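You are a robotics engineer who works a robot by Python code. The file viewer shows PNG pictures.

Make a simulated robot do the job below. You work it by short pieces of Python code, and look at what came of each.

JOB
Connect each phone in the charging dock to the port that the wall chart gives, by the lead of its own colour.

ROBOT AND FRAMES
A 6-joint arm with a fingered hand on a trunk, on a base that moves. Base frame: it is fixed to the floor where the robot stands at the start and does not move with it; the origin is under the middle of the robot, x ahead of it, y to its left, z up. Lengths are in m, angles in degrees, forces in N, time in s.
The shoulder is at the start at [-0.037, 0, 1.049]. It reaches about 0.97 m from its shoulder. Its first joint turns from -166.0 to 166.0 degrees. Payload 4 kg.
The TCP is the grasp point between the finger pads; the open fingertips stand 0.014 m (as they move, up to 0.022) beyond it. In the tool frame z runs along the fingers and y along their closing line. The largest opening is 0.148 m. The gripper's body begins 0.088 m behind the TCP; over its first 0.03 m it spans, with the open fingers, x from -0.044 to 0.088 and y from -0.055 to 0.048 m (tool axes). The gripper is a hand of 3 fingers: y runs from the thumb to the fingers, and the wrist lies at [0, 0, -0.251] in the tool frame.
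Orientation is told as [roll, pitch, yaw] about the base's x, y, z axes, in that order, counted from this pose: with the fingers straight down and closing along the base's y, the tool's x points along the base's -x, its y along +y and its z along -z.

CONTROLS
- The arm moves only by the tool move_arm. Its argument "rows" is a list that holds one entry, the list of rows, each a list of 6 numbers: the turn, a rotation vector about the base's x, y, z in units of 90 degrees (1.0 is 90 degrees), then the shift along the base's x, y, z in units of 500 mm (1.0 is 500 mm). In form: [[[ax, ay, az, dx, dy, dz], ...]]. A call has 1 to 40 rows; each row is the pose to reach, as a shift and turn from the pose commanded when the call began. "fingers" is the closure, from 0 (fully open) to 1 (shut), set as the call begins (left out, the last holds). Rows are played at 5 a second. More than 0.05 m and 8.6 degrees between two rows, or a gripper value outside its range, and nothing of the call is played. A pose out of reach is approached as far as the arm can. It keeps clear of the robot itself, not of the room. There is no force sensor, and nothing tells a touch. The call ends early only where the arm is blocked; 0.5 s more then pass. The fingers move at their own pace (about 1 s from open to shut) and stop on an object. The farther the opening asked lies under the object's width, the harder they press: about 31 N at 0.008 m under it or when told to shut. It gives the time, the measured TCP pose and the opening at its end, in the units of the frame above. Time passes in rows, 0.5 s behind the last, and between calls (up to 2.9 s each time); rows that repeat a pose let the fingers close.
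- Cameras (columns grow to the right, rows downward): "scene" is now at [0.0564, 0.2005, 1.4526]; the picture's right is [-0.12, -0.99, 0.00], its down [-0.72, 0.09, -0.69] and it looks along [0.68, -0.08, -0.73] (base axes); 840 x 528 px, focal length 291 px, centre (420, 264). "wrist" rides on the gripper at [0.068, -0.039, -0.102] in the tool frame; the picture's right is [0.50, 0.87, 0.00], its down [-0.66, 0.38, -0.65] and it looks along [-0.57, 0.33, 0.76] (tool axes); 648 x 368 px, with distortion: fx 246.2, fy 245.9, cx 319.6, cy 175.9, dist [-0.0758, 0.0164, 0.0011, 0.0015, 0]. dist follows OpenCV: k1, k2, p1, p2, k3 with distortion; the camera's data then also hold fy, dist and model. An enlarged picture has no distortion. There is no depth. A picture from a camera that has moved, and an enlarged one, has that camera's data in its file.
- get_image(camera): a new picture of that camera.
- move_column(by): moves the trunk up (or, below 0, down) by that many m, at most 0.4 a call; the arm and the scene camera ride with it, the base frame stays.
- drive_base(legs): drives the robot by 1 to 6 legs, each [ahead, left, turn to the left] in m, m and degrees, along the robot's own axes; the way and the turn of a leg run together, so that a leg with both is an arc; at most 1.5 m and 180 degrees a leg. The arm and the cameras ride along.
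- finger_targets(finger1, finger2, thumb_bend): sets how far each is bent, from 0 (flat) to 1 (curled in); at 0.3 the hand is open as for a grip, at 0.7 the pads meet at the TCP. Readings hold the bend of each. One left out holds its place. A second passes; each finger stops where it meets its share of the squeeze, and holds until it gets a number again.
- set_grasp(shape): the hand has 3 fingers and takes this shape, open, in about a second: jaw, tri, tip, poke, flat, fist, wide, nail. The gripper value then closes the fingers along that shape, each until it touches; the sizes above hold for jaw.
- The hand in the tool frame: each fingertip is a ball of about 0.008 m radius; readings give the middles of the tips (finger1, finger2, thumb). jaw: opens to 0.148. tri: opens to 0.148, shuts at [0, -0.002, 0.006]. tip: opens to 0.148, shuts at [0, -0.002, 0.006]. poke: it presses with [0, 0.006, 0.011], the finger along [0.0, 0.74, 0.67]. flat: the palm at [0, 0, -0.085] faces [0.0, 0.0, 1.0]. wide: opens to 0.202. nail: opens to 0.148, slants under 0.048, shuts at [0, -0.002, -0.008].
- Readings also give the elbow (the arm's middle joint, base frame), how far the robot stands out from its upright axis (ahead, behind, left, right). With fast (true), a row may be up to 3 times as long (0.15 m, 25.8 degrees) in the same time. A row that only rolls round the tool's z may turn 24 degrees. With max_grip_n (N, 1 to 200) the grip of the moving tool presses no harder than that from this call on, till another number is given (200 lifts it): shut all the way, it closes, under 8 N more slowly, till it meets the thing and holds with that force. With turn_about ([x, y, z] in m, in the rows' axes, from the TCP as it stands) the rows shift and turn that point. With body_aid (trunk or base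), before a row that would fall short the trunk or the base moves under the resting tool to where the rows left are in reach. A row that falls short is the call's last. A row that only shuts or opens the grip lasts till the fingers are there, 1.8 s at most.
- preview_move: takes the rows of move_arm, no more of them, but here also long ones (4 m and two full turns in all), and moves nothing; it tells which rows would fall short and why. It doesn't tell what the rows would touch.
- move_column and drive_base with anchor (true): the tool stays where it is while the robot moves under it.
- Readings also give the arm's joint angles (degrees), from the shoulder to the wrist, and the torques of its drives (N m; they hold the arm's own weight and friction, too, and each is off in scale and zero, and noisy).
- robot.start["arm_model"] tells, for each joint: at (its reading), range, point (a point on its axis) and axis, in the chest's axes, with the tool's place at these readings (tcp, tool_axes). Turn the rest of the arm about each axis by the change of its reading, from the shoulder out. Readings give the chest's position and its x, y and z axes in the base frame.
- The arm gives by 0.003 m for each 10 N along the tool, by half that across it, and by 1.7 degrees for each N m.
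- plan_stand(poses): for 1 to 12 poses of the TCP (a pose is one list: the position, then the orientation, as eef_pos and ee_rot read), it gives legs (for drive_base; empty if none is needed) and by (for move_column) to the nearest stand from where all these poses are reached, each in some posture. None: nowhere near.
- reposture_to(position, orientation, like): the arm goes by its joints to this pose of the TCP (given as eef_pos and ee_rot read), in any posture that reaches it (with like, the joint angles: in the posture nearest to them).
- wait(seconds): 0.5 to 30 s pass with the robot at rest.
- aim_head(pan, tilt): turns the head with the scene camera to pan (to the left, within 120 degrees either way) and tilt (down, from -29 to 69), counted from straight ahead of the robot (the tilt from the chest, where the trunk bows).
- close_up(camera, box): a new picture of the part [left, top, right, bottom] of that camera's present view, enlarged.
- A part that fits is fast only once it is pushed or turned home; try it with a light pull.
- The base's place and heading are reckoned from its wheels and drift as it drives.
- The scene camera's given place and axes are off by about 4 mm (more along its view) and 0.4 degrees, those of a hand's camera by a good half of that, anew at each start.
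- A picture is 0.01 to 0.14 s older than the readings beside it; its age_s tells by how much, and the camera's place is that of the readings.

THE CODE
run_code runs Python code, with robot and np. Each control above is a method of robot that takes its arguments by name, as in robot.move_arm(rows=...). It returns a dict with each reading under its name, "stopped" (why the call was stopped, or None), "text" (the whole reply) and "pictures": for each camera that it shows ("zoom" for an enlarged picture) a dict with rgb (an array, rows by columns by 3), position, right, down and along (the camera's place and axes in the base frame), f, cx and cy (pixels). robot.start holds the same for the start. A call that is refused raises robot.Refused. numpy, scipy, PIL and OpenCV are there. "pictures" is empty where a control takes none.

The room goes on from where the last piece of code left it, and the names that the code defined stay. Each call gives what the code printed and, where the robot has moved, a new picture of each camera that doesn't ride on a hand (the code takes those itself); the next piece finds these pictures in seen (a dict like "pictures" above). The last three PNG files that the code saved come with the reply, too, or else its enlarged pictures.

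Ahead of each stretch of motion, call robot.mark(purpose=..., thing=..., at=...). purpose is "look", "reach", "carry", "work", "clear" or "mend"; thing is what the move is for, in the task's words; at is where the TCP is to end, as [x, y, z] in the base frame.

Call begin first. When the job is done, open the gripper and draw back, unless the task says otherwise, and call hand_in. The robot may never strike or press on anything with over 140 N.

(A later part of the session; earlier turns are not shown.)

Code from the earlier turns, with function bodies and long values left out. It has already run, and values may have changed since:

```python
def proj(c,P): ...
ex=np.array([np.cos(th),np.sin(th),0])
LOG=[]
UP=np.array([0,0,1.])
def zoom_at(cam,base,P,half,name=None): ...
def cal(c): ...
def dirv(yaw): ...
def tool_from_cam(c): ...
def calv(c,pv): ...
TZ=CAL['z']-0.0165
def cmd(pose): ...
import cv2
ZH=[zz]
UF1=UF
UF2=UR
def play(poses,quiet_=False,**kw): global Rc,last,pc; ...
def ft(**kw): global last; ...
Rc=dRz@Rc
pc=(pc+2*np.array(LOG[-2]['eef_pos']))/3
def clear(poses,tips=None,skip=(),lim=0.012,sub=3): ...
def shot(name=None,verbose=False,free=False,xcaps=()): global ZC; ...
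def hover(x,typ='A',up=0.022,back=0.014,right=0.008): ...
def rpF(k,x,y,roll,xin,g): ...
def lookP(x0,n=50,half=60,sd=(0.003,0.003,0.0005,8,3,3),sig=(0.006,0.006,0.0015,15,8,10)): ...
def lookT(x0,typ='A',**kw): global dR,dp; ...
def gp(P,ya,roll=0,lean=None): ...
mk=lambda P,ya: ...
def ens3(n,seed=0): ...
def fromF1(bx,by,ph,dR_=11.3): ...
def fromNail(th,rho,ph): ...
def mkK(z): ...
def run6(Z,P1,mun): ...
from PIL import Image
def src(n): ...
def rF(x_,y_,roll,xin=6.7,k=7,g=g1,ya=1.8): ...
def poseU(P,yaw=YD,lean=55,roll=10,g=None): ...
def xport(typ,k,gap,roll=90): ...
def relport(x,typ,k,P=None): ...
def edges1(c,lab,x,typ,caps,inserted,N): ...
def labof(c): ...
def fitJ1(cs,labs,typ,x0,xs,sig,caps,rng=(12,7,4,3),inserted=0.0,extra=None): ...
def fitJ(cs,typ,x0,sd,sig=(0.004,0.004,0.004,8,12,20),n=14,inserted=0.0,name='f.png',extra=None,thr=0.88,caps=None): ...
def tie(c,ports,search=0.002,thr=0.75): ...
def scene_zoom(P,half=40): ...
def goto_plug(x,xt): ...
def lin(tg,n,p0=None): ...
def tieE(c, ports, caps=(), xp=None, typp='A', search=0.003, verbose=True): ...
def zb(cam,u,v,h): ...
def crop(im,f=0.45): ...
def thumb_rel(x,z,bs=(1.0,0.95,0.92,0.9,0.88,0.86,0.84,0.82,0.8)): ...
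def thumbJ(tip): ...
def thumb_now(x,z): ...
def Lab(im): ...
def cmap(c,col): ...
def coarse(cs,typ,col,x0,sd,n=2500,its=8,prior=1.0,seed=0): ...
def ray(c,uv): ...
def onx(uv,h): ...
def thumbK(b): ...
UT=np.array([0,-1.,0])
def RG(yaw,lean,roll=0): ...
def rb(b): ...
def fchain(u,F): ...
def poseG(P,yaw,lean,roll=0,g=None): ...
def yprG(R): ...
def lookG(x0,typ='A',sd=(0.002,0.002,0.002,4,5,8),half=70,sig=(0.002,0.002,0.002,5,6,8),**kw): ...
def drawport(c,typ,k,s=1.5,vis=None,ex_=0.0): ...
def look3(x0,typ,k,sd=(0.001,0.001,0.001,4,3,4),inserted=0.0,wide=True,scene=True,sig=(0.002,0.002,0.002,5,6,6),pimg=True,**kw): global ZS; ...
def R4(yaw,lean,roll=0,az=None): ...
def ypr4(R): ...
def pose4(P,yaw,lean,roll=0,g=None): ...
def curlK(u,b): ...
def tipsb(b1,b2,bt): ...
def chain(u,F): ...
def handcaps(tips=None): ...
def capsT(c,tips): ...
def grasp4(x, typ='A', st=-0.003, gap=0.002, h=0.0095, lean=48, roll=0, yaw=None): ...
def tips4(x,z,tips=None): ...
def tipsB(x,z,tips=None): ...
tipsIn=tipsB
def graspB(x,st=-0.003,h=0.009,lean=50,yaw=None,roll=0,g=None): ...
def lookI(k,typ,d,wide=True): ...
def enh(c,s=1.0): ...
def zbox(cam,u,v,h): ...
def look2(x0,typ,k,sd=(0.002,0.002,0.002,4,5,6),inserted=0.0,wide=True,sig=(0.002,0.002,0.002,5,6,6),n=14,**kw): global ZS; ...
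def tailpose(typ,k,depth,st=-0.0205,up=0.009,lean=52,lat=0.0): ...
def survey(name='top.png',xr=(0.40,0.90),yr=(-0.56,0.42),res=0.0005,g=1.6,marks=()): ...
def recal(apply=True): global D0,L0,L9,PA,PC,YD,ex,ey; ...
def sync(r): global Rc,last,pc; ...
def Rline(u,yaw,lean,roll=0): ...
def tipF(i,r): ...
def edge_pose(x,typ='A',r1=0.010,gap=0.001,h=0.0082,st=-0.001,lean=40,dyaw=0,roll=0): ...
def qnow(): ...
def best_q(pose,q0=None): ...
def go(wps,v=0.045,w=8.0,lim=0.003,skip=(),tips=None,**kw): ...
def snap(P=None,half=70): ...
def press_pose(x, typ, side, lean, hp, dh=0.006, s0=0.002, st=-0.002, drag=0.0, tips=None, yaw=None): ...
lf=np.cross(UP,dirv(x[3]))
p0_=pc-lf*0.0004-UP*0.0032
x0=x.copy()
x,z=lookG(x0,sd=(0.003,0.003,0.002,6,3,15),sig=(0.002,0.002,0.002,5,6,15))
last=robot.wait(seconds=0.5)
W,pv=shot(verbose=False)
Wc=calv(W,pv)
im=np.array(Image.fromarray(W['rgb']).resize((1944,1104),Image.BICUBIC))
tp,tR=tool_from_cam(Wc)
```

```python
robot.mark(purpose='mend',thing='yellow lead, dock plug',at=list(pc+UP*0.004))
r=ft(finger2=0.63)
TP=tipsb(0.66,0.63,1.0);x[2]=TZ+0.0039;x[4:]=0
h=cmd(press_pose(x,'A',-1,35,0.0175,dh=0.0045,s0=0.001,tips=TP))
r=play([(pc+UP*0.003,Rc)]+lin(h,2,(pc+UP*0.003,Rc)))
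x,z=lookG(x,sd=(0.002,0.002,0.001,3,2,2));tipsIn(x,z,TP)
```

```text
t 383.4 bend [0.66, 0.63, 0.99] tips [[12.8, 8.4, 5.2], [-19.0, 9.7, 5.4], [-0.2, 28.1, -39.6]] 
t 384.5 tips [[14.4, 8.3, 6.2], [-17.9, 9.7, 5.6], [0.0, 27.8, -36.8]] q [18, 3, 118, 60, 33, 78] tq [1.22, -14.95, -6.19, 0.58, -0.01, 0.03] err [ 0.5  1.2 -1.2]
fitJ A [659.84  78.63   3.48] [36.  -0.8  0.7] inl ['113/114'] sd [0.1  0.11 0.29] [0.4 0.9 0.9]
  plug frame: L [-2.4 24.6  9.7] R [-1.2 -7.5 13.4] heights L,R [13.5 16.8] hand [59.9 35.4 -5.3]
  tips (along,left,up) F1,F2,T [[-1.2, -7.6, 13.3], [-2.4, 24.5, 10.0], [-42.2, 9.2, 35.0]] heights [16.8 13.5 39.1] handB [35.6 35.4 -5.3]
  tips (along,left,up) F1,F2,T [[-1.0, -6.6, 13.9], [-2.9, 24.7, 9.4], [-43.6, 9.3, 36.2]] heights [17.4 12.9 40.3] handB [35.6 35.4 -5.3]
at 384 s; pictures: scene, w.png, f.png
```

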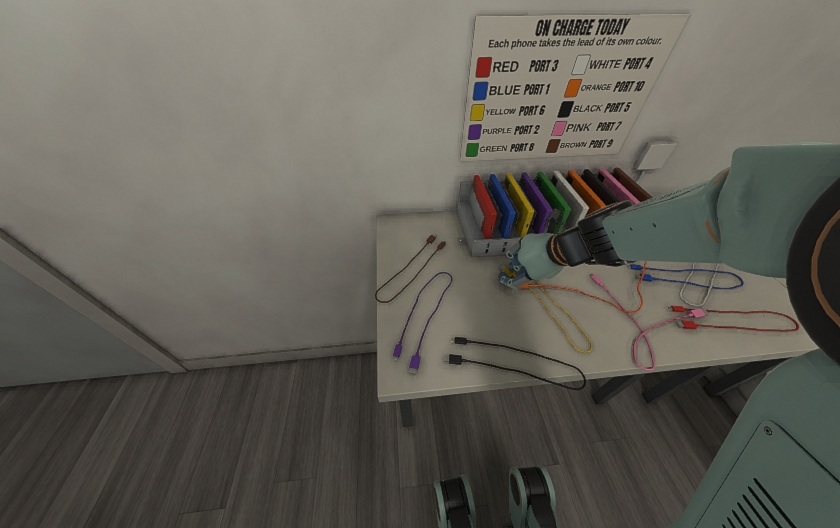

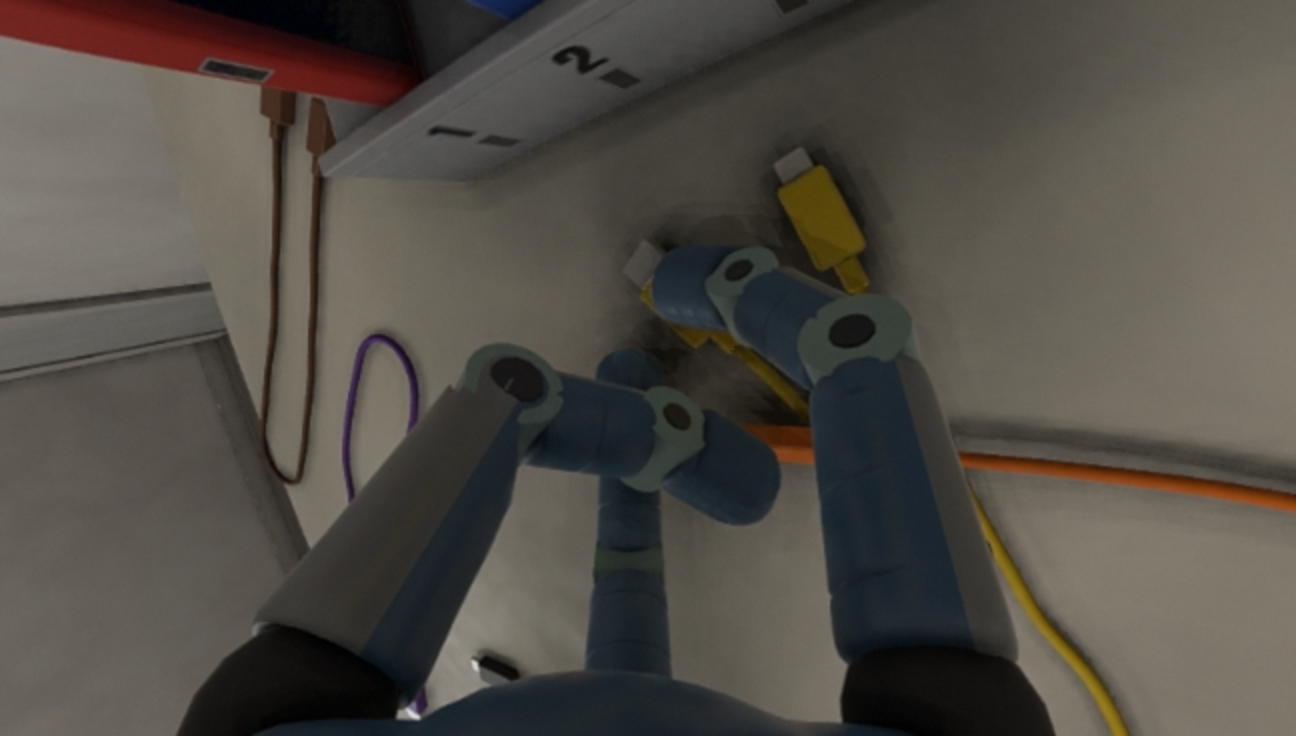

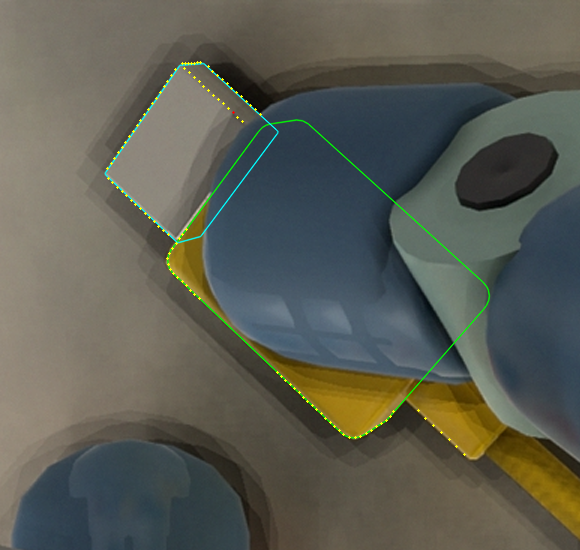

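```python
lf=np.cross(UP,dirv(x[3]));p0_=pc-UP*0.0033
robot.mark(purpose='work',thing='yellow lead, dock plug',at=list(p0_-lf*0.007))
r=play([(p0_,Rc),(p0_,Rc),(p0_-lf*0.0035,Rc),(p0_-lf*0.007,Rc)])
z=snap();tipsIn(x,z,TP)
```

```text
t 385.8 tips [[9.6, 6.4, 3.6], [-17.9, 9.7, 5.6], [0.0, 27.8, -36.8]] q [19, 4, 117, 61, 34, 77] tq [2.58, -12.71, -4.89, 0.18, -0.15, 0.07] err [0.4 0.6 2. ]
  tips (along,left,up) F1,F2,T [[-0.9, -13.1, 12.6], [-2.9, 18.2, 8.0], [-43.6, 2.8, 34.8]] heights [16.1 11.5 38.9] handB [35.7 35.5 -5.5]
at 386 s; pictures: scene, w.png, z.png
```

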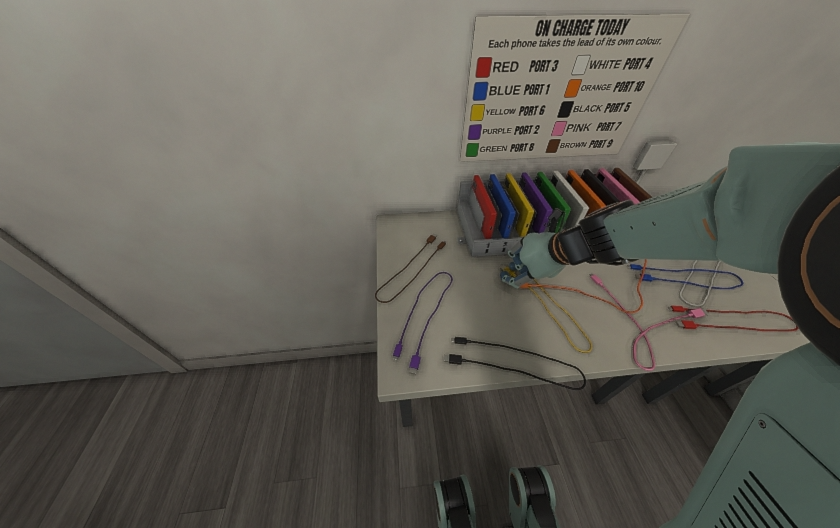

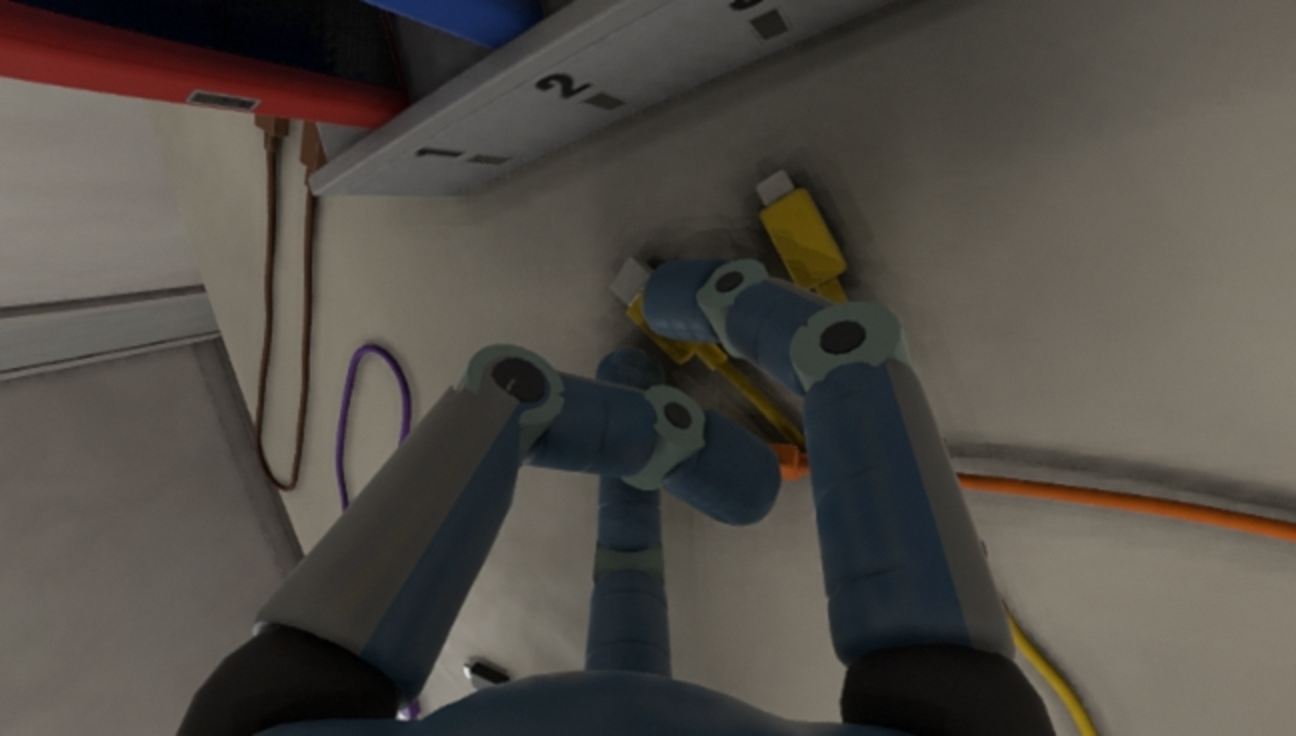

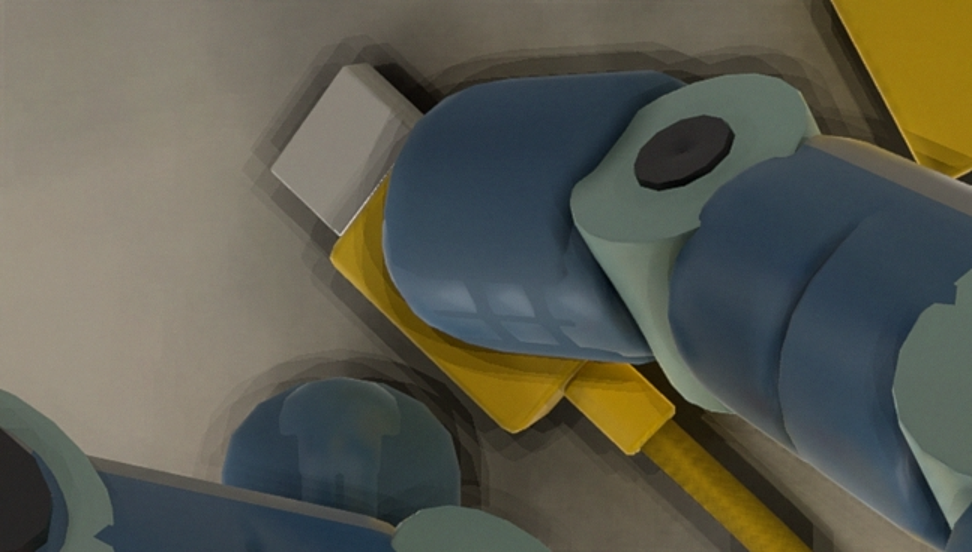

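```python
x0=x.copy();x0[:3]-=lf*0.002
x,z=lookG(x0,sd=(0.003,0.003,0.002,6,3,15),sig=(0.002,0.002,0.002,5,6,15));tipsIn(x,z,TP)
print(LOG[-1]['joint torques'],LOG[-2]['joint torques'])
```

```text
fitJ A [659.97  78.39   3.38] [35.8 -0.6  0.5] inl ['106/107'] sd [0.11 0.11 0.28] [0.5 1.  0.9]
  plug frame: L [-2.4 18.3  8.5] R [-1.  -8.7 15. ] heights L,R [12.1 18.3] hand [60.1 35.5 -5.5]
  tips (along,left,up) F1,F2,T [[-1.0, -8.8, 14.9], [-2.4, 18.2, 8.7], [-42.1, 2.7, 33.9]] heights [18.3 12.1 37.7] handB [35.7 35.5 -5.5]
  tips (along,left,up) F1,F2,T [[-0.8, -12.8, 12.7], [-3.0, 18.4, 8.1], [-43.5, 2.9, 35.1]] heights [16.1 11.5 38.9] handB [35.7 35.5 -5.5]
[2.58, -12.71, -0.45, -4.89, 0.18, -0.15, 0.07] [1.22, -14.95, -0.55, -6.19, 0.58, -0.01, 0.03]
at 386 s; pictures: w.png, f.png
```

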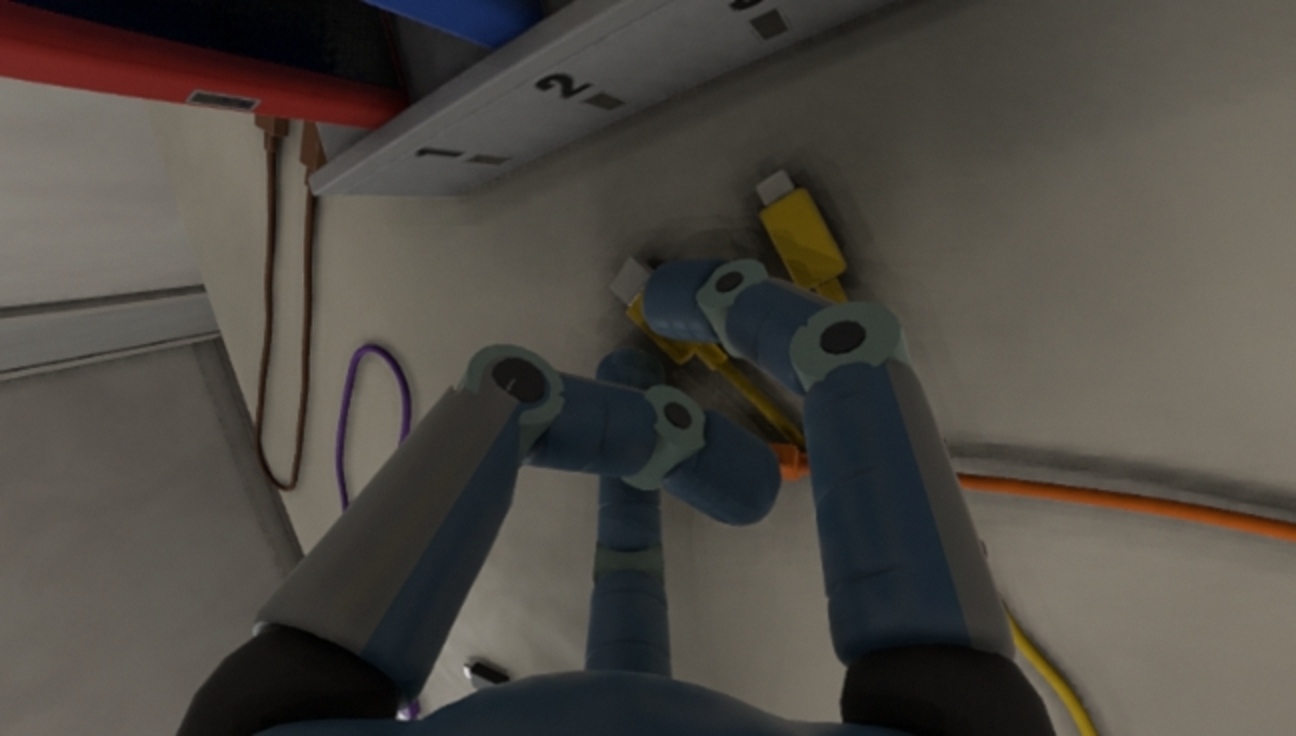

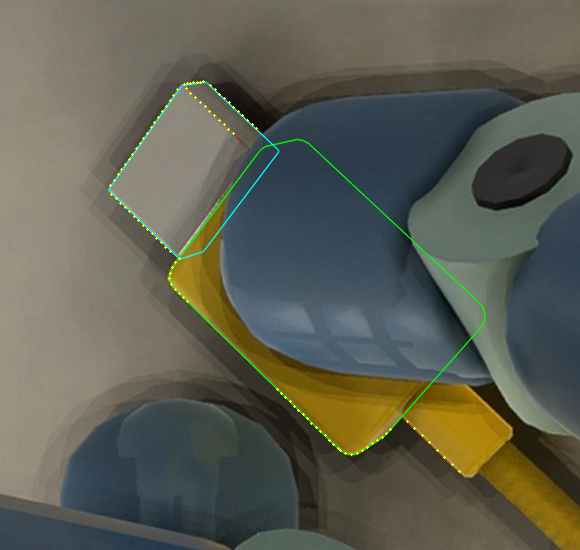

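```python
r=ft(finger2=0.59)
r=play([(pc-lf*0.0025,Rc),(pc-lf*0.005,Rc)])
z=snap();TP=tipsb(0.66,0.59,1.0)
x,z=lookG(x,sd=(0.003,0.003,0.002,6,3,25),sig=(0.002,0.002,0.002,5,6,15));tipsIn(x,z,TP)
```

```text
t 387.1 bend [0.66, 0.6, 1.0] tips [[13.9, 7.8, 6.2], [-24.9, 13.1, 5.0], [0.0, 27.8, -36.8]] 
t 388.0 tips [[13.9, 7.8, 6.2], [-25.8, 13.1, 6.1], [0.1, 28.9, -37.6]] q [19, 5, 116, 60, 34, 77] tq [2.69, -11.64, -5.12, 0.05, -0.5, -0.07] err [-1.5 -0.5  1.4]
fitJ A [660.96  77.44   3.58] [35.2 -1.1  0.5] inl ['160/161'] sd [0.07 0.1  0.2 ] [0.2 0.4 0.7]
  plug frame: L [-6.6 23.1  4.9] R [ -2.1 -16.1  11.9] heights L,R [ 8.9 15.4] hand [59.9 35.5 -5.1]
  tips (along,left,up) F1,F2,T [[-2.1, -16.2, 11.7], [-6.6, 23.0, 5.2], [-45.2, -0.7, 33.0]] heights [15.4  8.9 37.5] handB [35.6 35.5 -5.1]
  tips (along,left,up) F1,F2,T [[-2.3, -15.7, 12.1], [-7.6, 21.6, 4.9], [-45.3, -0.5, 34.2]] heights [15.7  8.7 38.7] handB [35.6 35.5 -5.1]
at 388 s; pictures: scene, z.png, w.png, f.png
```

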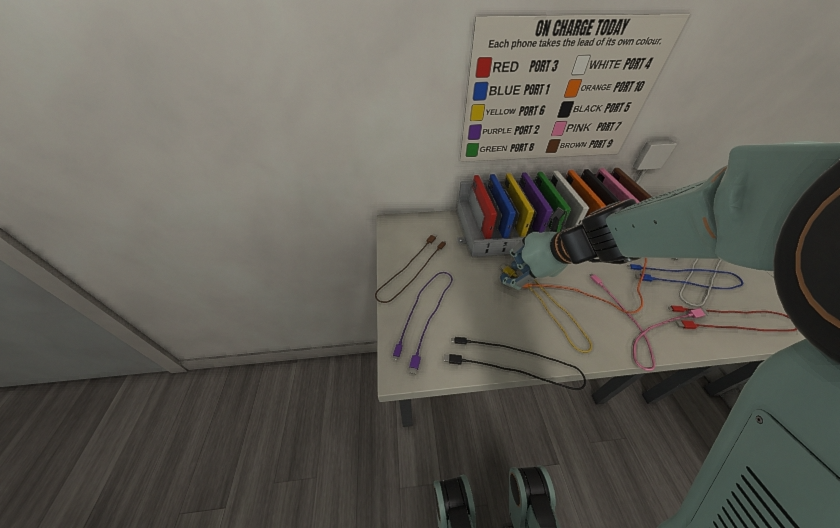

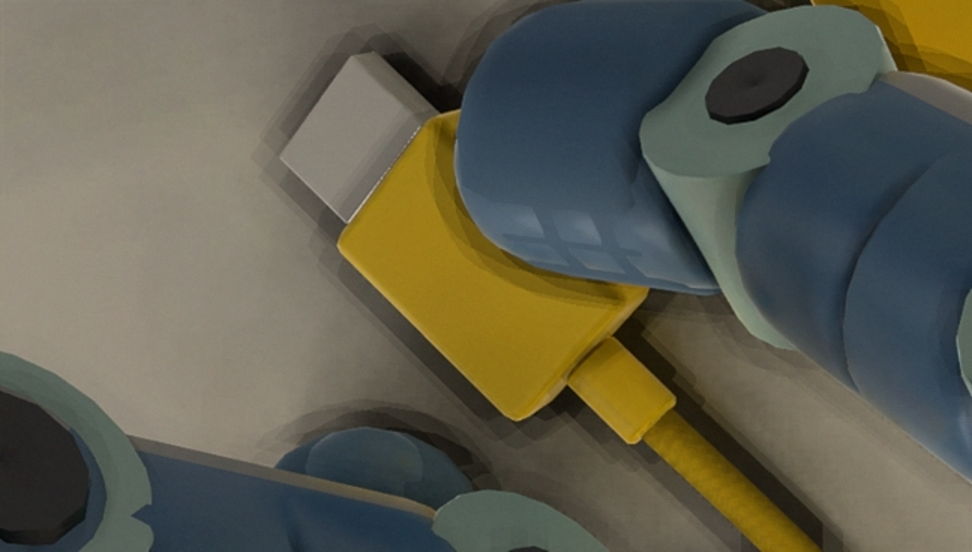

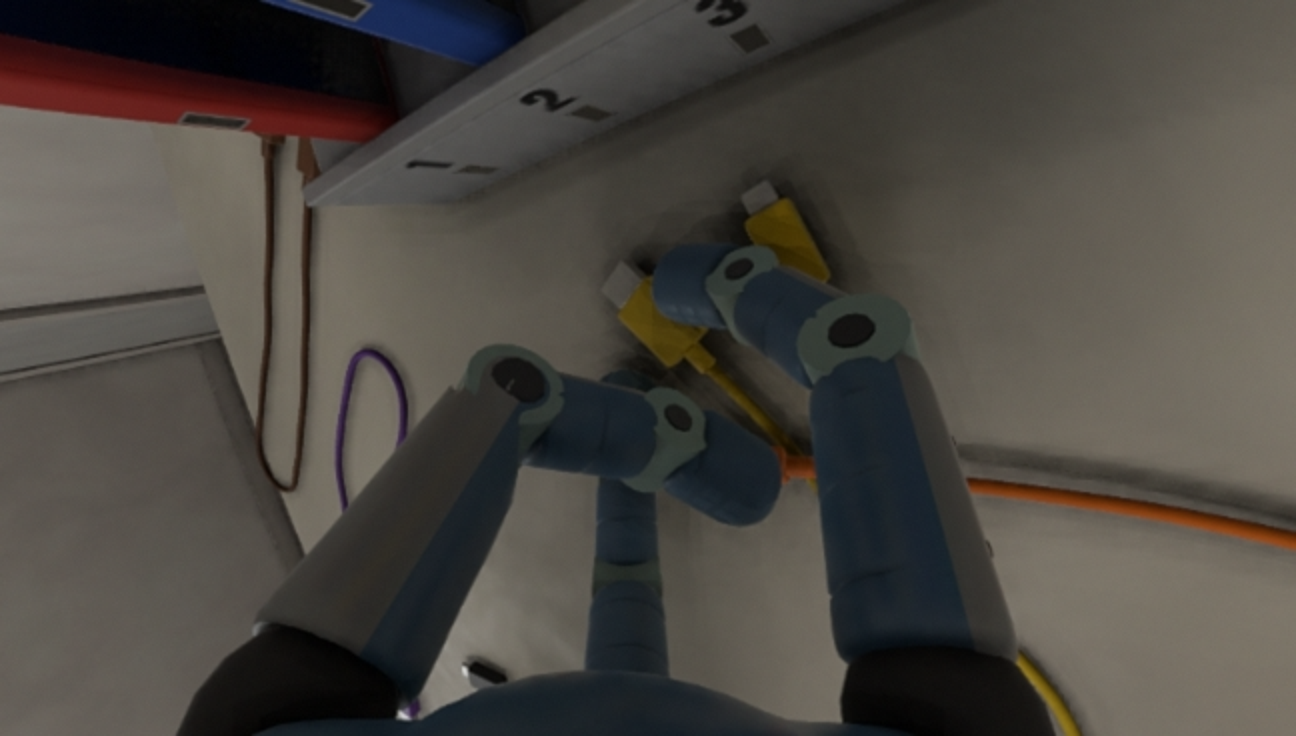

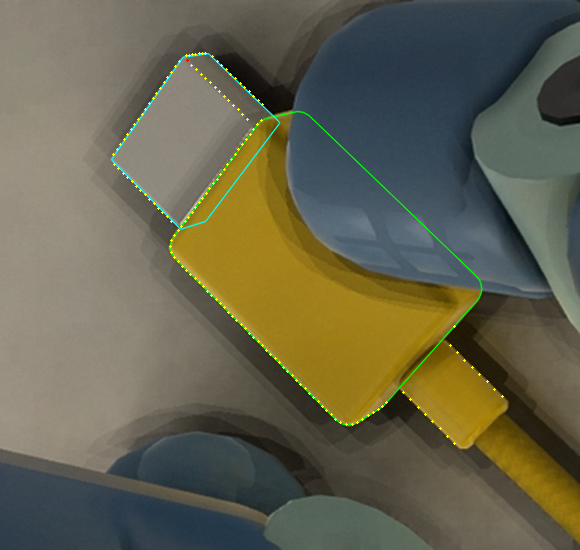

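```python
S=robot.get_image(camera='scene')['pictures']['scene'];Sc=cal(S)
zs=cal(zoom_at('scene',Sc,x[:3]+UP*0.01,30));Image.fromarray(np.clip(zs['rgb']*1.7,0,255).astype(np.uint8)).save('s.png')
W,pv=shot(verbose=False);Wc=calv(W,pv);tp,tR=tool_from_cam(Wc)
zt=zoom_at('wrist',Wc,tp+tR@np.array([0,0.028,-0.039]),54);Image.fromarray(np.clip(zt['rgb']*2.2,0,255).astype(np.uint8)).resize((1296,736),Image.BICUBIC).save('t.png')
zt=zoom_at('wrist',Wc,tp+tR@np.array([0.016,0.008,0.002]),54);Image.fromarray(np.clip(zt['rgb']*2.2,0,255).astype(np.uint8)).resize((1296,736),Image.BICUBIC).save('f.png')
print(robot.start['text'][:3000])
```

```text
t: 0.0
eef_pos: [0.3452, 0.0076, 1.2182]
ee_rot: [0.0, 0.0, 0.0]
opening: 0.148
shape: jaw
bend: [0.3, 0.3, 0.3]
fingertips: [[0.0708, 0.0414, 0.0061], [-0.0712, 0.0413, 0.0066], [-0.0004, -0.0821, 0.0059]]
joint angles: [-1.4, -10.3, 0.0, 88.8, -0.3, 91.2, -88.6]
joint torques: [0.83, -9.25, -0.48, -7.91, 0.08, 0.03, 0.13]
elbow: [0.0014, -0.001, 1.4224]
trunk travel left (down, up): [-0.2, 0.117]
robot x, y, heading: [-0.002, -0.001, -0.1]
stands out: [0.428, 0.309, 0.344, 0.26]
chest position: [-0.0664, 0.0012, 1.0538]
chest axes: [[0.9839, 0.0, -0.1789], [0.0, 1.0, 0.0], [0.1789, 0.0, 0.9839]]
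head pan, tilt: [-6.8, 46.6]
at 388 s; pictures: s.png, t.png, f.png
```

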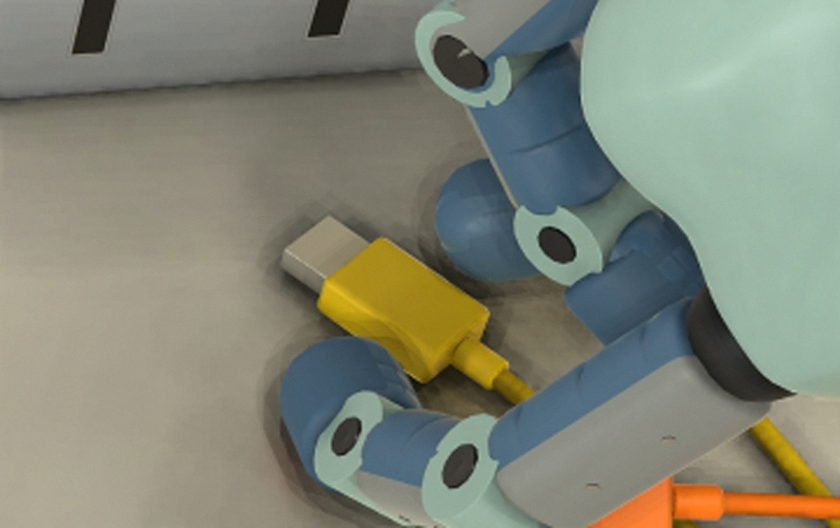

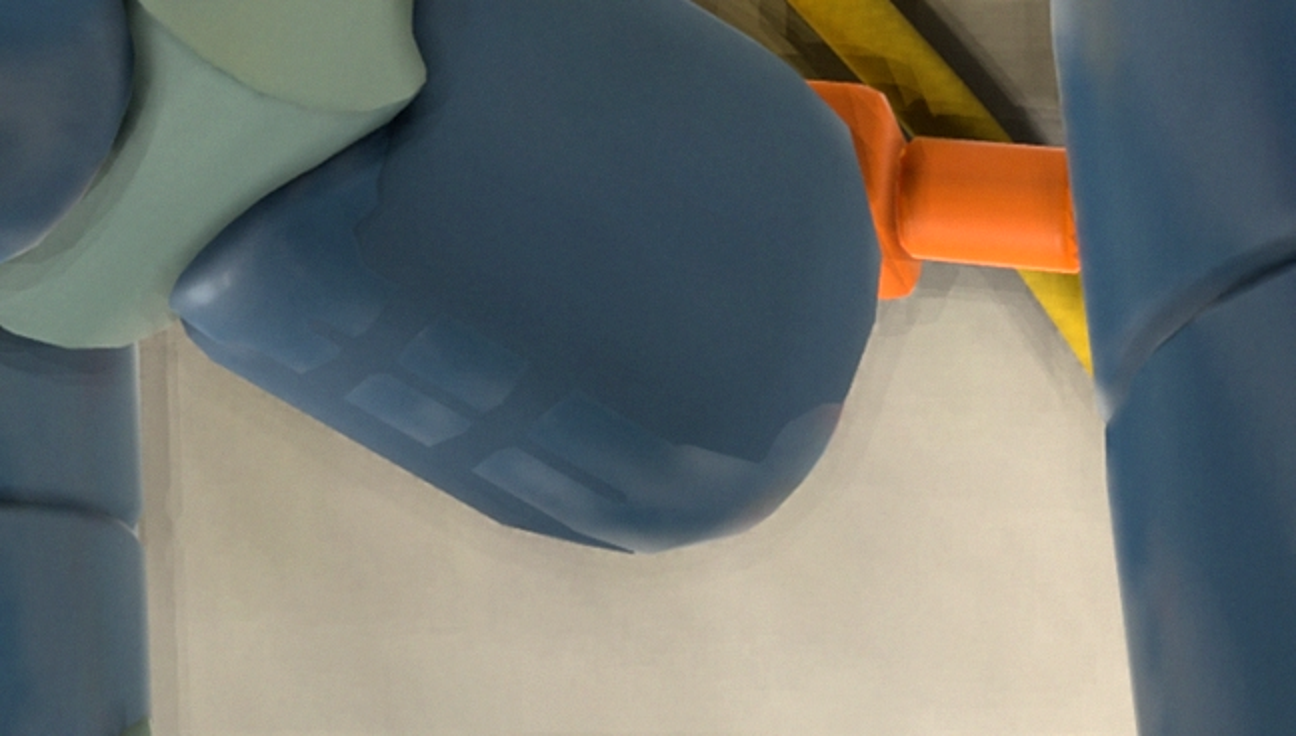

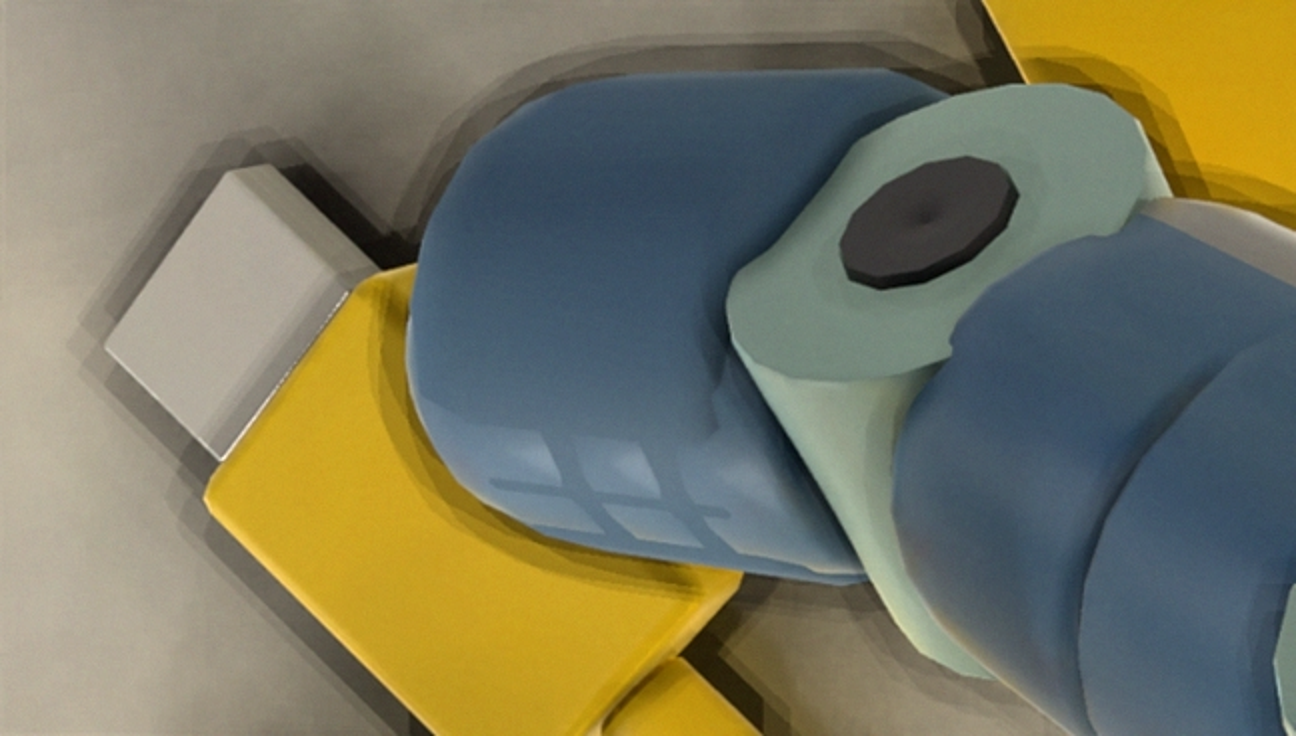

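```python
import time
prev=None
for l in LOG:
    if 'fingertips' not in l: continue
    k=(l.get('shape'),round(l['opening'],3))
    if l.get('shape')!='fingers' and k!=prev: print(l['t'],l.get('shape'),l['opening'],l['bend'],np.round(np.array(l['fingertips'])*1e3,1).tolist(),np.round((l['eef_pos'][2]-TZ)*1e3,1),l['ee_rot'])
    prev=k
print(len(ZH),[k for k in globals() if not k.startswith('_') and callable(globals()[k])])
```

```text
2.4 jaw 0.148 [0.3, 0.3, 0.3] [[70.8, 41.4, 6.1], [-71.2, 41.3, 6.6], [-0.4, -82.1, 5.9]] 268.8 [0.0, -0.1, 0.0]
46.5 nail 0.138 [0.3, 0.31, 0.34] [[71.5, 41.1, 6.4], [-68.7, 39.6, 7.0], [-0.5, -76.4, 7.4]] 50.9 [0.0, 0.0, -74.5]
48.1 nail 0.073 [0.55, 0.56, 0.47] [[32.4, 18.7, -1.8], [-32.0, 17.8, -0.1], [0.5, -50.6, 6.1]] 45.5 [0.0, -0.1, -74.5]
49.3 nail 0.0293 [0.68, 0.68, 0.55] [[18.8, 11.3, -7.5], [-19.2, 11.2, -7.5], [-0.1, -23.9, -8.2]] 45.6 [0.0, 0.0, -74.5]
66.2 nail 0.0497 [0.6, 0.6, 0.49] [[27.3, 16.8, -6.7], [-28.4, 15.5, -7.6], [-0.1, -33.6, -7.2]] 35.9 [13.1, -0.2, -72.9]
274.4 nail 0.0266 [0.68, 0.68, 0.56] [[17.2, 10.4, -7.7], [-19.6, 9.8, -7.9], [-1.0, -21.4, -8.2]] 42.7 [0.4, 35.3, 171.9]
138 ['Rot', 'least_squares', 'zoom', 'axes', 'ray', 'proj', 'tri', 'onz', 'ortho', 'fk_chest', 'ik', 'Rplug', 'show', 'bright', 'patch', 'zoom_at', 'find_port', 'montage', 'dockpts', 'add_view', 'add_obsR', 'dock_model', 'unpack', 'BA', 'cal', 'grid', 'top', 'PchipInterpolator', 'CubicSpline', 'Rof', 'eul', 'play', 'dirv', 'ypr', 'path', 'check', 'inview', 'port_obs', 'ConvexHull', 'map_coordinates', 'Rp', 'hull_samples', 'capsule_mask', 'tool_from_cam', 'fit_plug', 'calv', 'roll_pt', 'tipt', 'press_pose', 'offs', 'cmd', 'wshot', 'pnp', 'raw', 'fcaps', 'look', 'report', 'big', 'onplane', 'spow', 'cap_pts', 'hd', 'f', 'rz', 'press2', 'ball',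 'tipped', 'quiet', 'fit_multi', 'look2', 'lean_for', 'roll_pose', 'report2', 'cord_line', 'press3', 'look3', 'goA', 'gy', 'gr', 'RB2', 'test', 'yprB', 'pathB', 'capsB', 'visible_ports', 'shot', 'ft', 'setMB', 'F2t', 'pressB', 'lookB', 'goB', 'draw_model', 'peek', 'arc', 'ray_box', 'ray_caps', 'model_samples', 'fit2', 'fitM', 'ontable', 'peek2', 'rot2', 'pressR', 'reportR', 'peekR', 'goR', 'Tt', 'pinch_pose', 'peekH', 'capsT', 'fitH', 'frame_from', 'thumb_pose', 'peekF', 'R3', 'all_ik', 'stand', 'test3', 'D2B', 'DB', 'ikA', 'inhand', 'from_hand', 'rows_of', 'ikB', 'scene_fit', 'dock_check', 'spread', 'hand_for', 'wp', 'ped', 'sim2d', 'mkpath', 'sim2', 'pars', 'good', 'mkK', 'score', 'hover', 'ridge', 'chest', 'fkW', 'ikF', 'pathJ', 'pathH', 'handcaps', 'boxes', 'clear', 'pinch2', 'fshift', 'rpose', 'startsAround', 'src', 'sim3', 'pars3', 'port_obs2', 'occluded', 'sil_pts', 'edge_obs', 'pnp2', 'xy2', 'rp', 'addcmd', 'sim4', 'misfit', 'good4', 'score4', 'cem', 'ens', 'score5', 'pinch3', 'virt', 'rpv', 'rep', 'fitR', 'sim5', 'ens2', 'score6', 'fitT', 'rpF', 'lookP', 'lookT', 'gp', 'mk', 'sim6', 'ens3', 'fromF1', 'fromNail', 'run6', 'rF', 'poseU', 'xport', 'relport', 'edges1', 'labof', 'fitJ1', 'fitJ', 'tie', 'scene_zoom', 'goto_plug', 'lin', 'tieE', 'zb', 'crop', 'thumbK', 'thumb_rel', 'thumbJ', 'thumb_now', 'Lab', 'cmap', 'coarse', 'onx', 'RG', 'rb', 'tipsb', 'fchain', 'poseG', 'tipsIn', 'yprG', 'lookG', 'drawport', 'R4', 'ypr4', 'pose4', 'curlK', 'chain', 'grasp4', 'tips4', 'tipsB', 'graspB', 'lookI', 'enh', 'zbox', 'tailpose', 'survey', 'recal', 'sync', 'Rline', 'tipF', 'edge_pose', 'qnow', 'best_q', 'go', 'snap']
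at 388 s; pictures: none, as the robot has not moved
```

```python
TO=np.array([[0.071,0.041,0.006],[-0.071,0.041,0.006],[0,-0.082,0.006]])
for up,bk in((0.04,0.03),(0.05,0.04),(0.06,0.04),(0.05,0.05)):
    print(up,bk,end=' ');clear([(pc+UP*up-ex*bk,Rc)],TO,sub=1,lim=0.03)
```

```text
0.04 0.03 clearance {'table': (np.float64(20.6), 'F2tip', 0), 'ph1': (np.float64(28.6), 'Ttip', 0)}
0.05 0.04 clearance all > 30 mm
0.06 0.04 clearance all > 30 mm
0.05 0.05 clearance all > 30 mm
at 388 s; pictures: none, as the robot has not moved
```

```python
robot.mark(purpose='mend',thing='yellow lead, dock plug',at=list(pc+UP*0.04-ex*0.025))
r=play([(pc+UP*0.012,Rc),(pc+UP*0.03-ex*0.012,Rc),(pc+UP*0.04-ex*0.025,Rc)])
last=robot.set_grasp(shape='tip');print(last['t'],last['shape'],last['bend'],last['fingertips'])
r=ft(thumb_bend=1.0)
if r['bend'][2]<0.95: r=ft(thumb_bend=1.0)
z=snap()
```

```text
t 389.1 tips [[13.9, 7.8, 6.2], [-26.5, 19.0, 7.2], [0.0, 29.7, -39.9]] q [21, -2, 118, 55, 38, 82] tq [1.58, -12.68, -7.07, 0.5, 0.08, 0.16] err [-1.4  0.8 -0.7]
390.0 tip [0.31, 0.31, 0.32] [[0.0699, 0.0392, 0.0073], [-0.0695, 0.0414, 0.0065], [-0.0003, -0.077, 0.008]]
t 391.5 bend [0.3, 0.3, 0.35] tips [[71.1, 41.1, 5.9], [-71.5, 41.0, 6.5], [0.6, -41.0, 10.5]] 
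t 392.8 bend [0.3, 0.3, 0.77] tips [[71.1, 41.1, 5.9], [-71.5, 41.0, 6.5], [-0.2, -2.9, -3.2]]
at 393 s; pictures: scene, w.png, z.png
```

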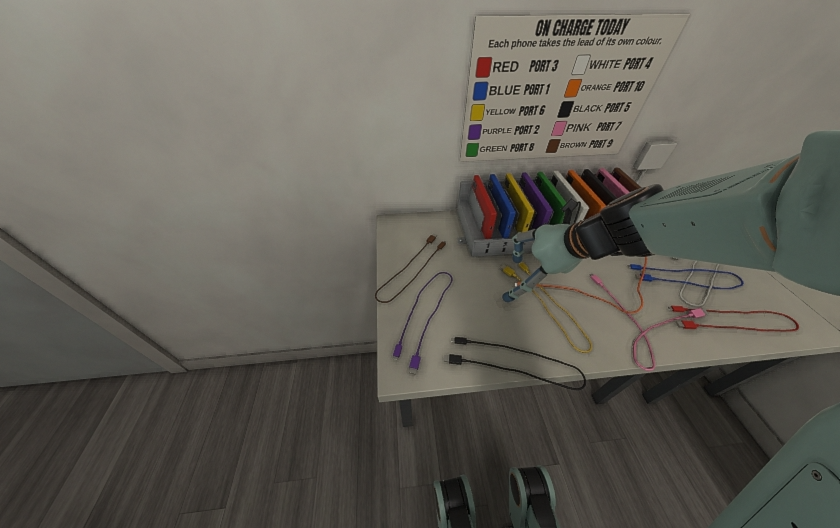

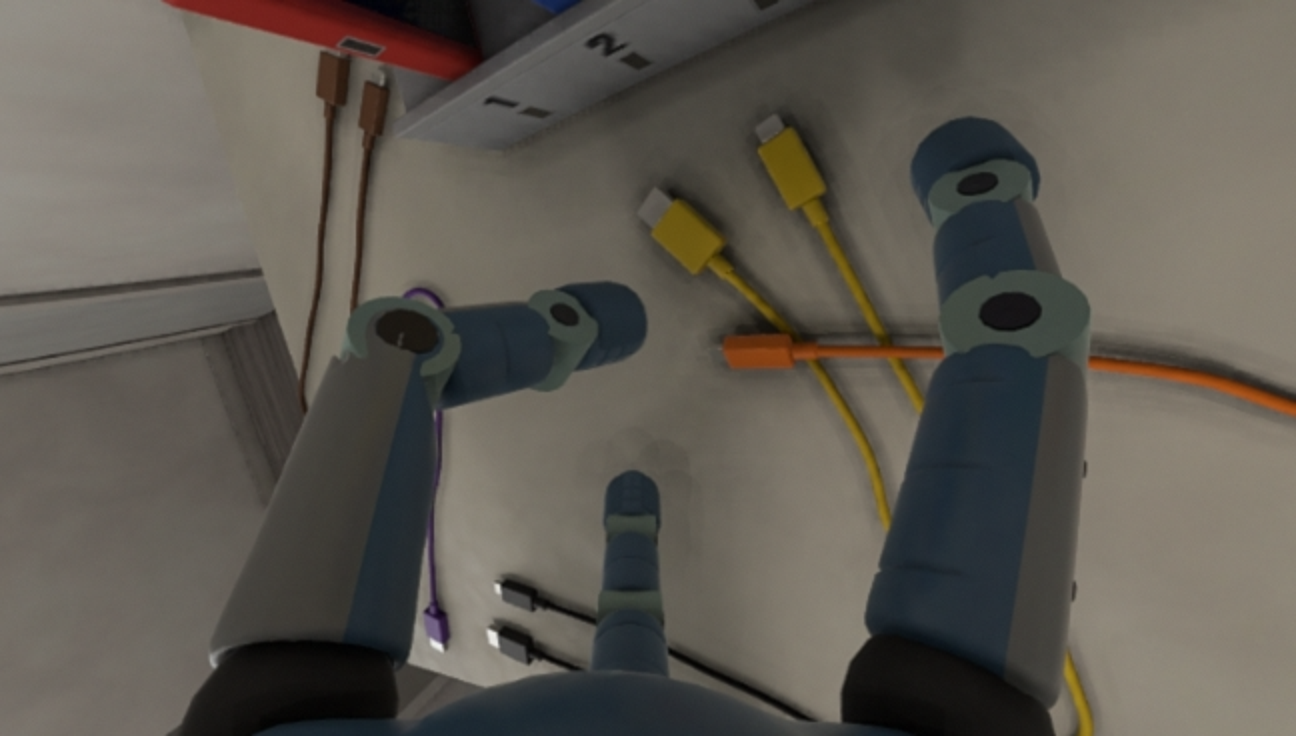

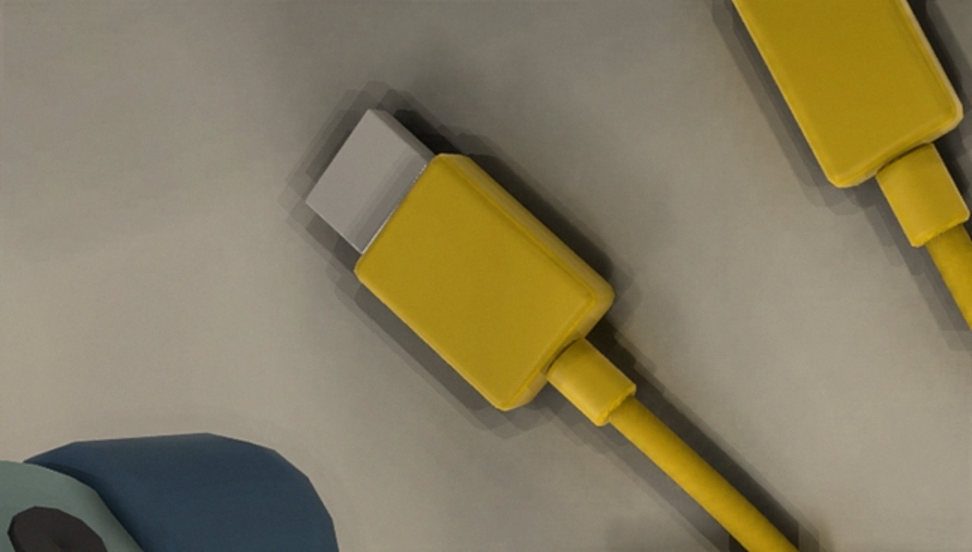

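```python
r=ft(finger1=0.5,finger2=0.5,thumb_bend=1.0)
r=ft(finger1=0.66,finger2=0.64)
last=robot.wait(seconds=0.5);print(last['bend'],last['fingertips'])
x,z=lookG(x,sd=(0.002,0.002,0.001,3,2,2))
```

```text
t 394.1 bend [0.39, 0.39, 1.0] tips [[55.7, 33.8, 9.8], [-56.0, 30.9, 10.5], [0.1, 26.2, -29.1]] 
t 395.4 bend [0.53, 0.53, 1.0] tips [[33.8, 18.7, 10.7], [-32.5, 19.2, 9.6], [0.5, 28.1, -37.9]] 
[0.59, 0.6, 1.0] [[0.0236, 0.014, 0.0083], [-0.022, 0.0117, 0.0079], [-0.0002, 0.0285, -0.0388]]
fitJ A [660.78  77.17   4.2 ] [35.3 -1.2  0.9] inl ['144/146'] sd [0.05 0.21 0.47] [0.2 0.7 0.9]
  plug frame: L [-24.4  33.1  41. ] R [-25.8 -12.4  44.2] heights L,R [46.2 48.7] hand [60.  35.5 -5.3]
  tips (along,left,up) F1,F2,T [[-25.8, -13.1, 44.0], [-24.4, 32.5, 41.5], [-65.7, 13.1, 70.7]] heights [48.7 46.2 76.3] handB [35.7 35.5 -5.3]
at 396 s; pictures: scene, w.png, f.png
```

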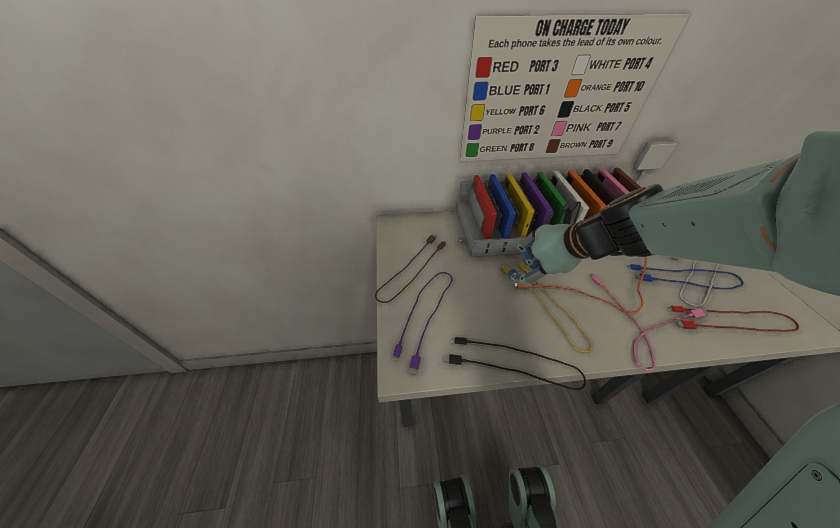

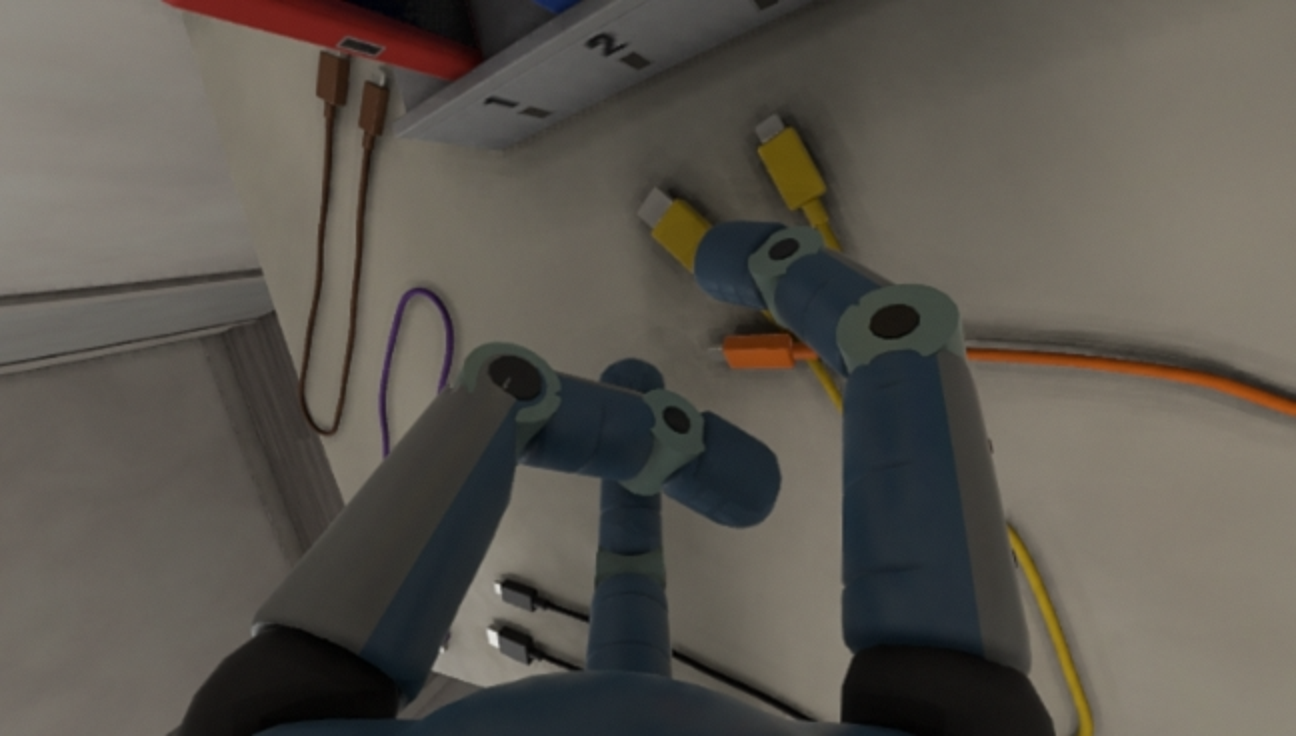

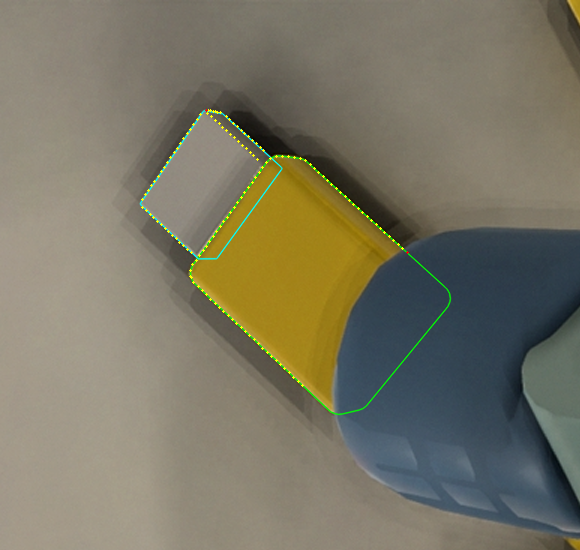

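```python
TP=tipsb(0.66,0.64,1.0);x[2]=TZ+0.0039;x[4:]=0
h=cmd(press_pose(x,'A',-1,35,0.019,dh=0.0045,s0=0.0015,tips=TP))
robot.mark(purpose='reach',thing='yellow lead, dock plug',at=list(h[0]))
r=go([(h[0]+UP*0.008,h[1]),h],v=0.02,w=6,tips=TP)
x,z=lookG(x,sd=(0.002,0.002,0.001,3,2,2));tipsIn(x,z,TP)
```

```text
rows 3 way [[21, -2, 118, 55, 38, 83], [17, 1, 119, 59, 30, 82], [17, 2, 119, 61, 29, 80]] J2min -2 J3max 119
clearance {'table': (np.float64(8.1), 'F2tip', 2)}
t 397.0 tips [[13.8, 8.5, 6.0], [-17.7, 9.3, 6.3], [-0.2, 28.5, -38.8]] q [17, 2, 119, 61, 29, 80] tq [1.0, -14.1, -6.72, 0.37, -0.03, 0.14] err [-1.2  0.8 -1.1]
fitJ A [660.89  77.56   3.21] [34.7  0.3  1.2] inl ['103/109'] sd [0.1  0.13 0.35] [0.4 0.9 0.9]
  plug frame: L [-1.7 24.5 10. ] R [-2.5 -6.6 15. ] heights L,R [13.7 18. ] hand [56.7 35.4 -6.6]
  tips (along,left,up) F1,F2,T [[-2.5, -6.9, 14.8], [-1.7, 24.3, 10.5], [-43.9, 11.6, 38.2]] heights [18.  13.7 41.2] handB [32.3 35.4 -6.6]
  tips (along,left,up) F1,F2,T [[-2.0, -6.5, 15.4], [-2.3, 23.3, 10.9], [-43.6, 11.4, 38.2]] heights [18.6 14.1 41.2] handB [32.3 35.4 -6.6]
at 397 s; pictures: scene, w.png, f.png
```

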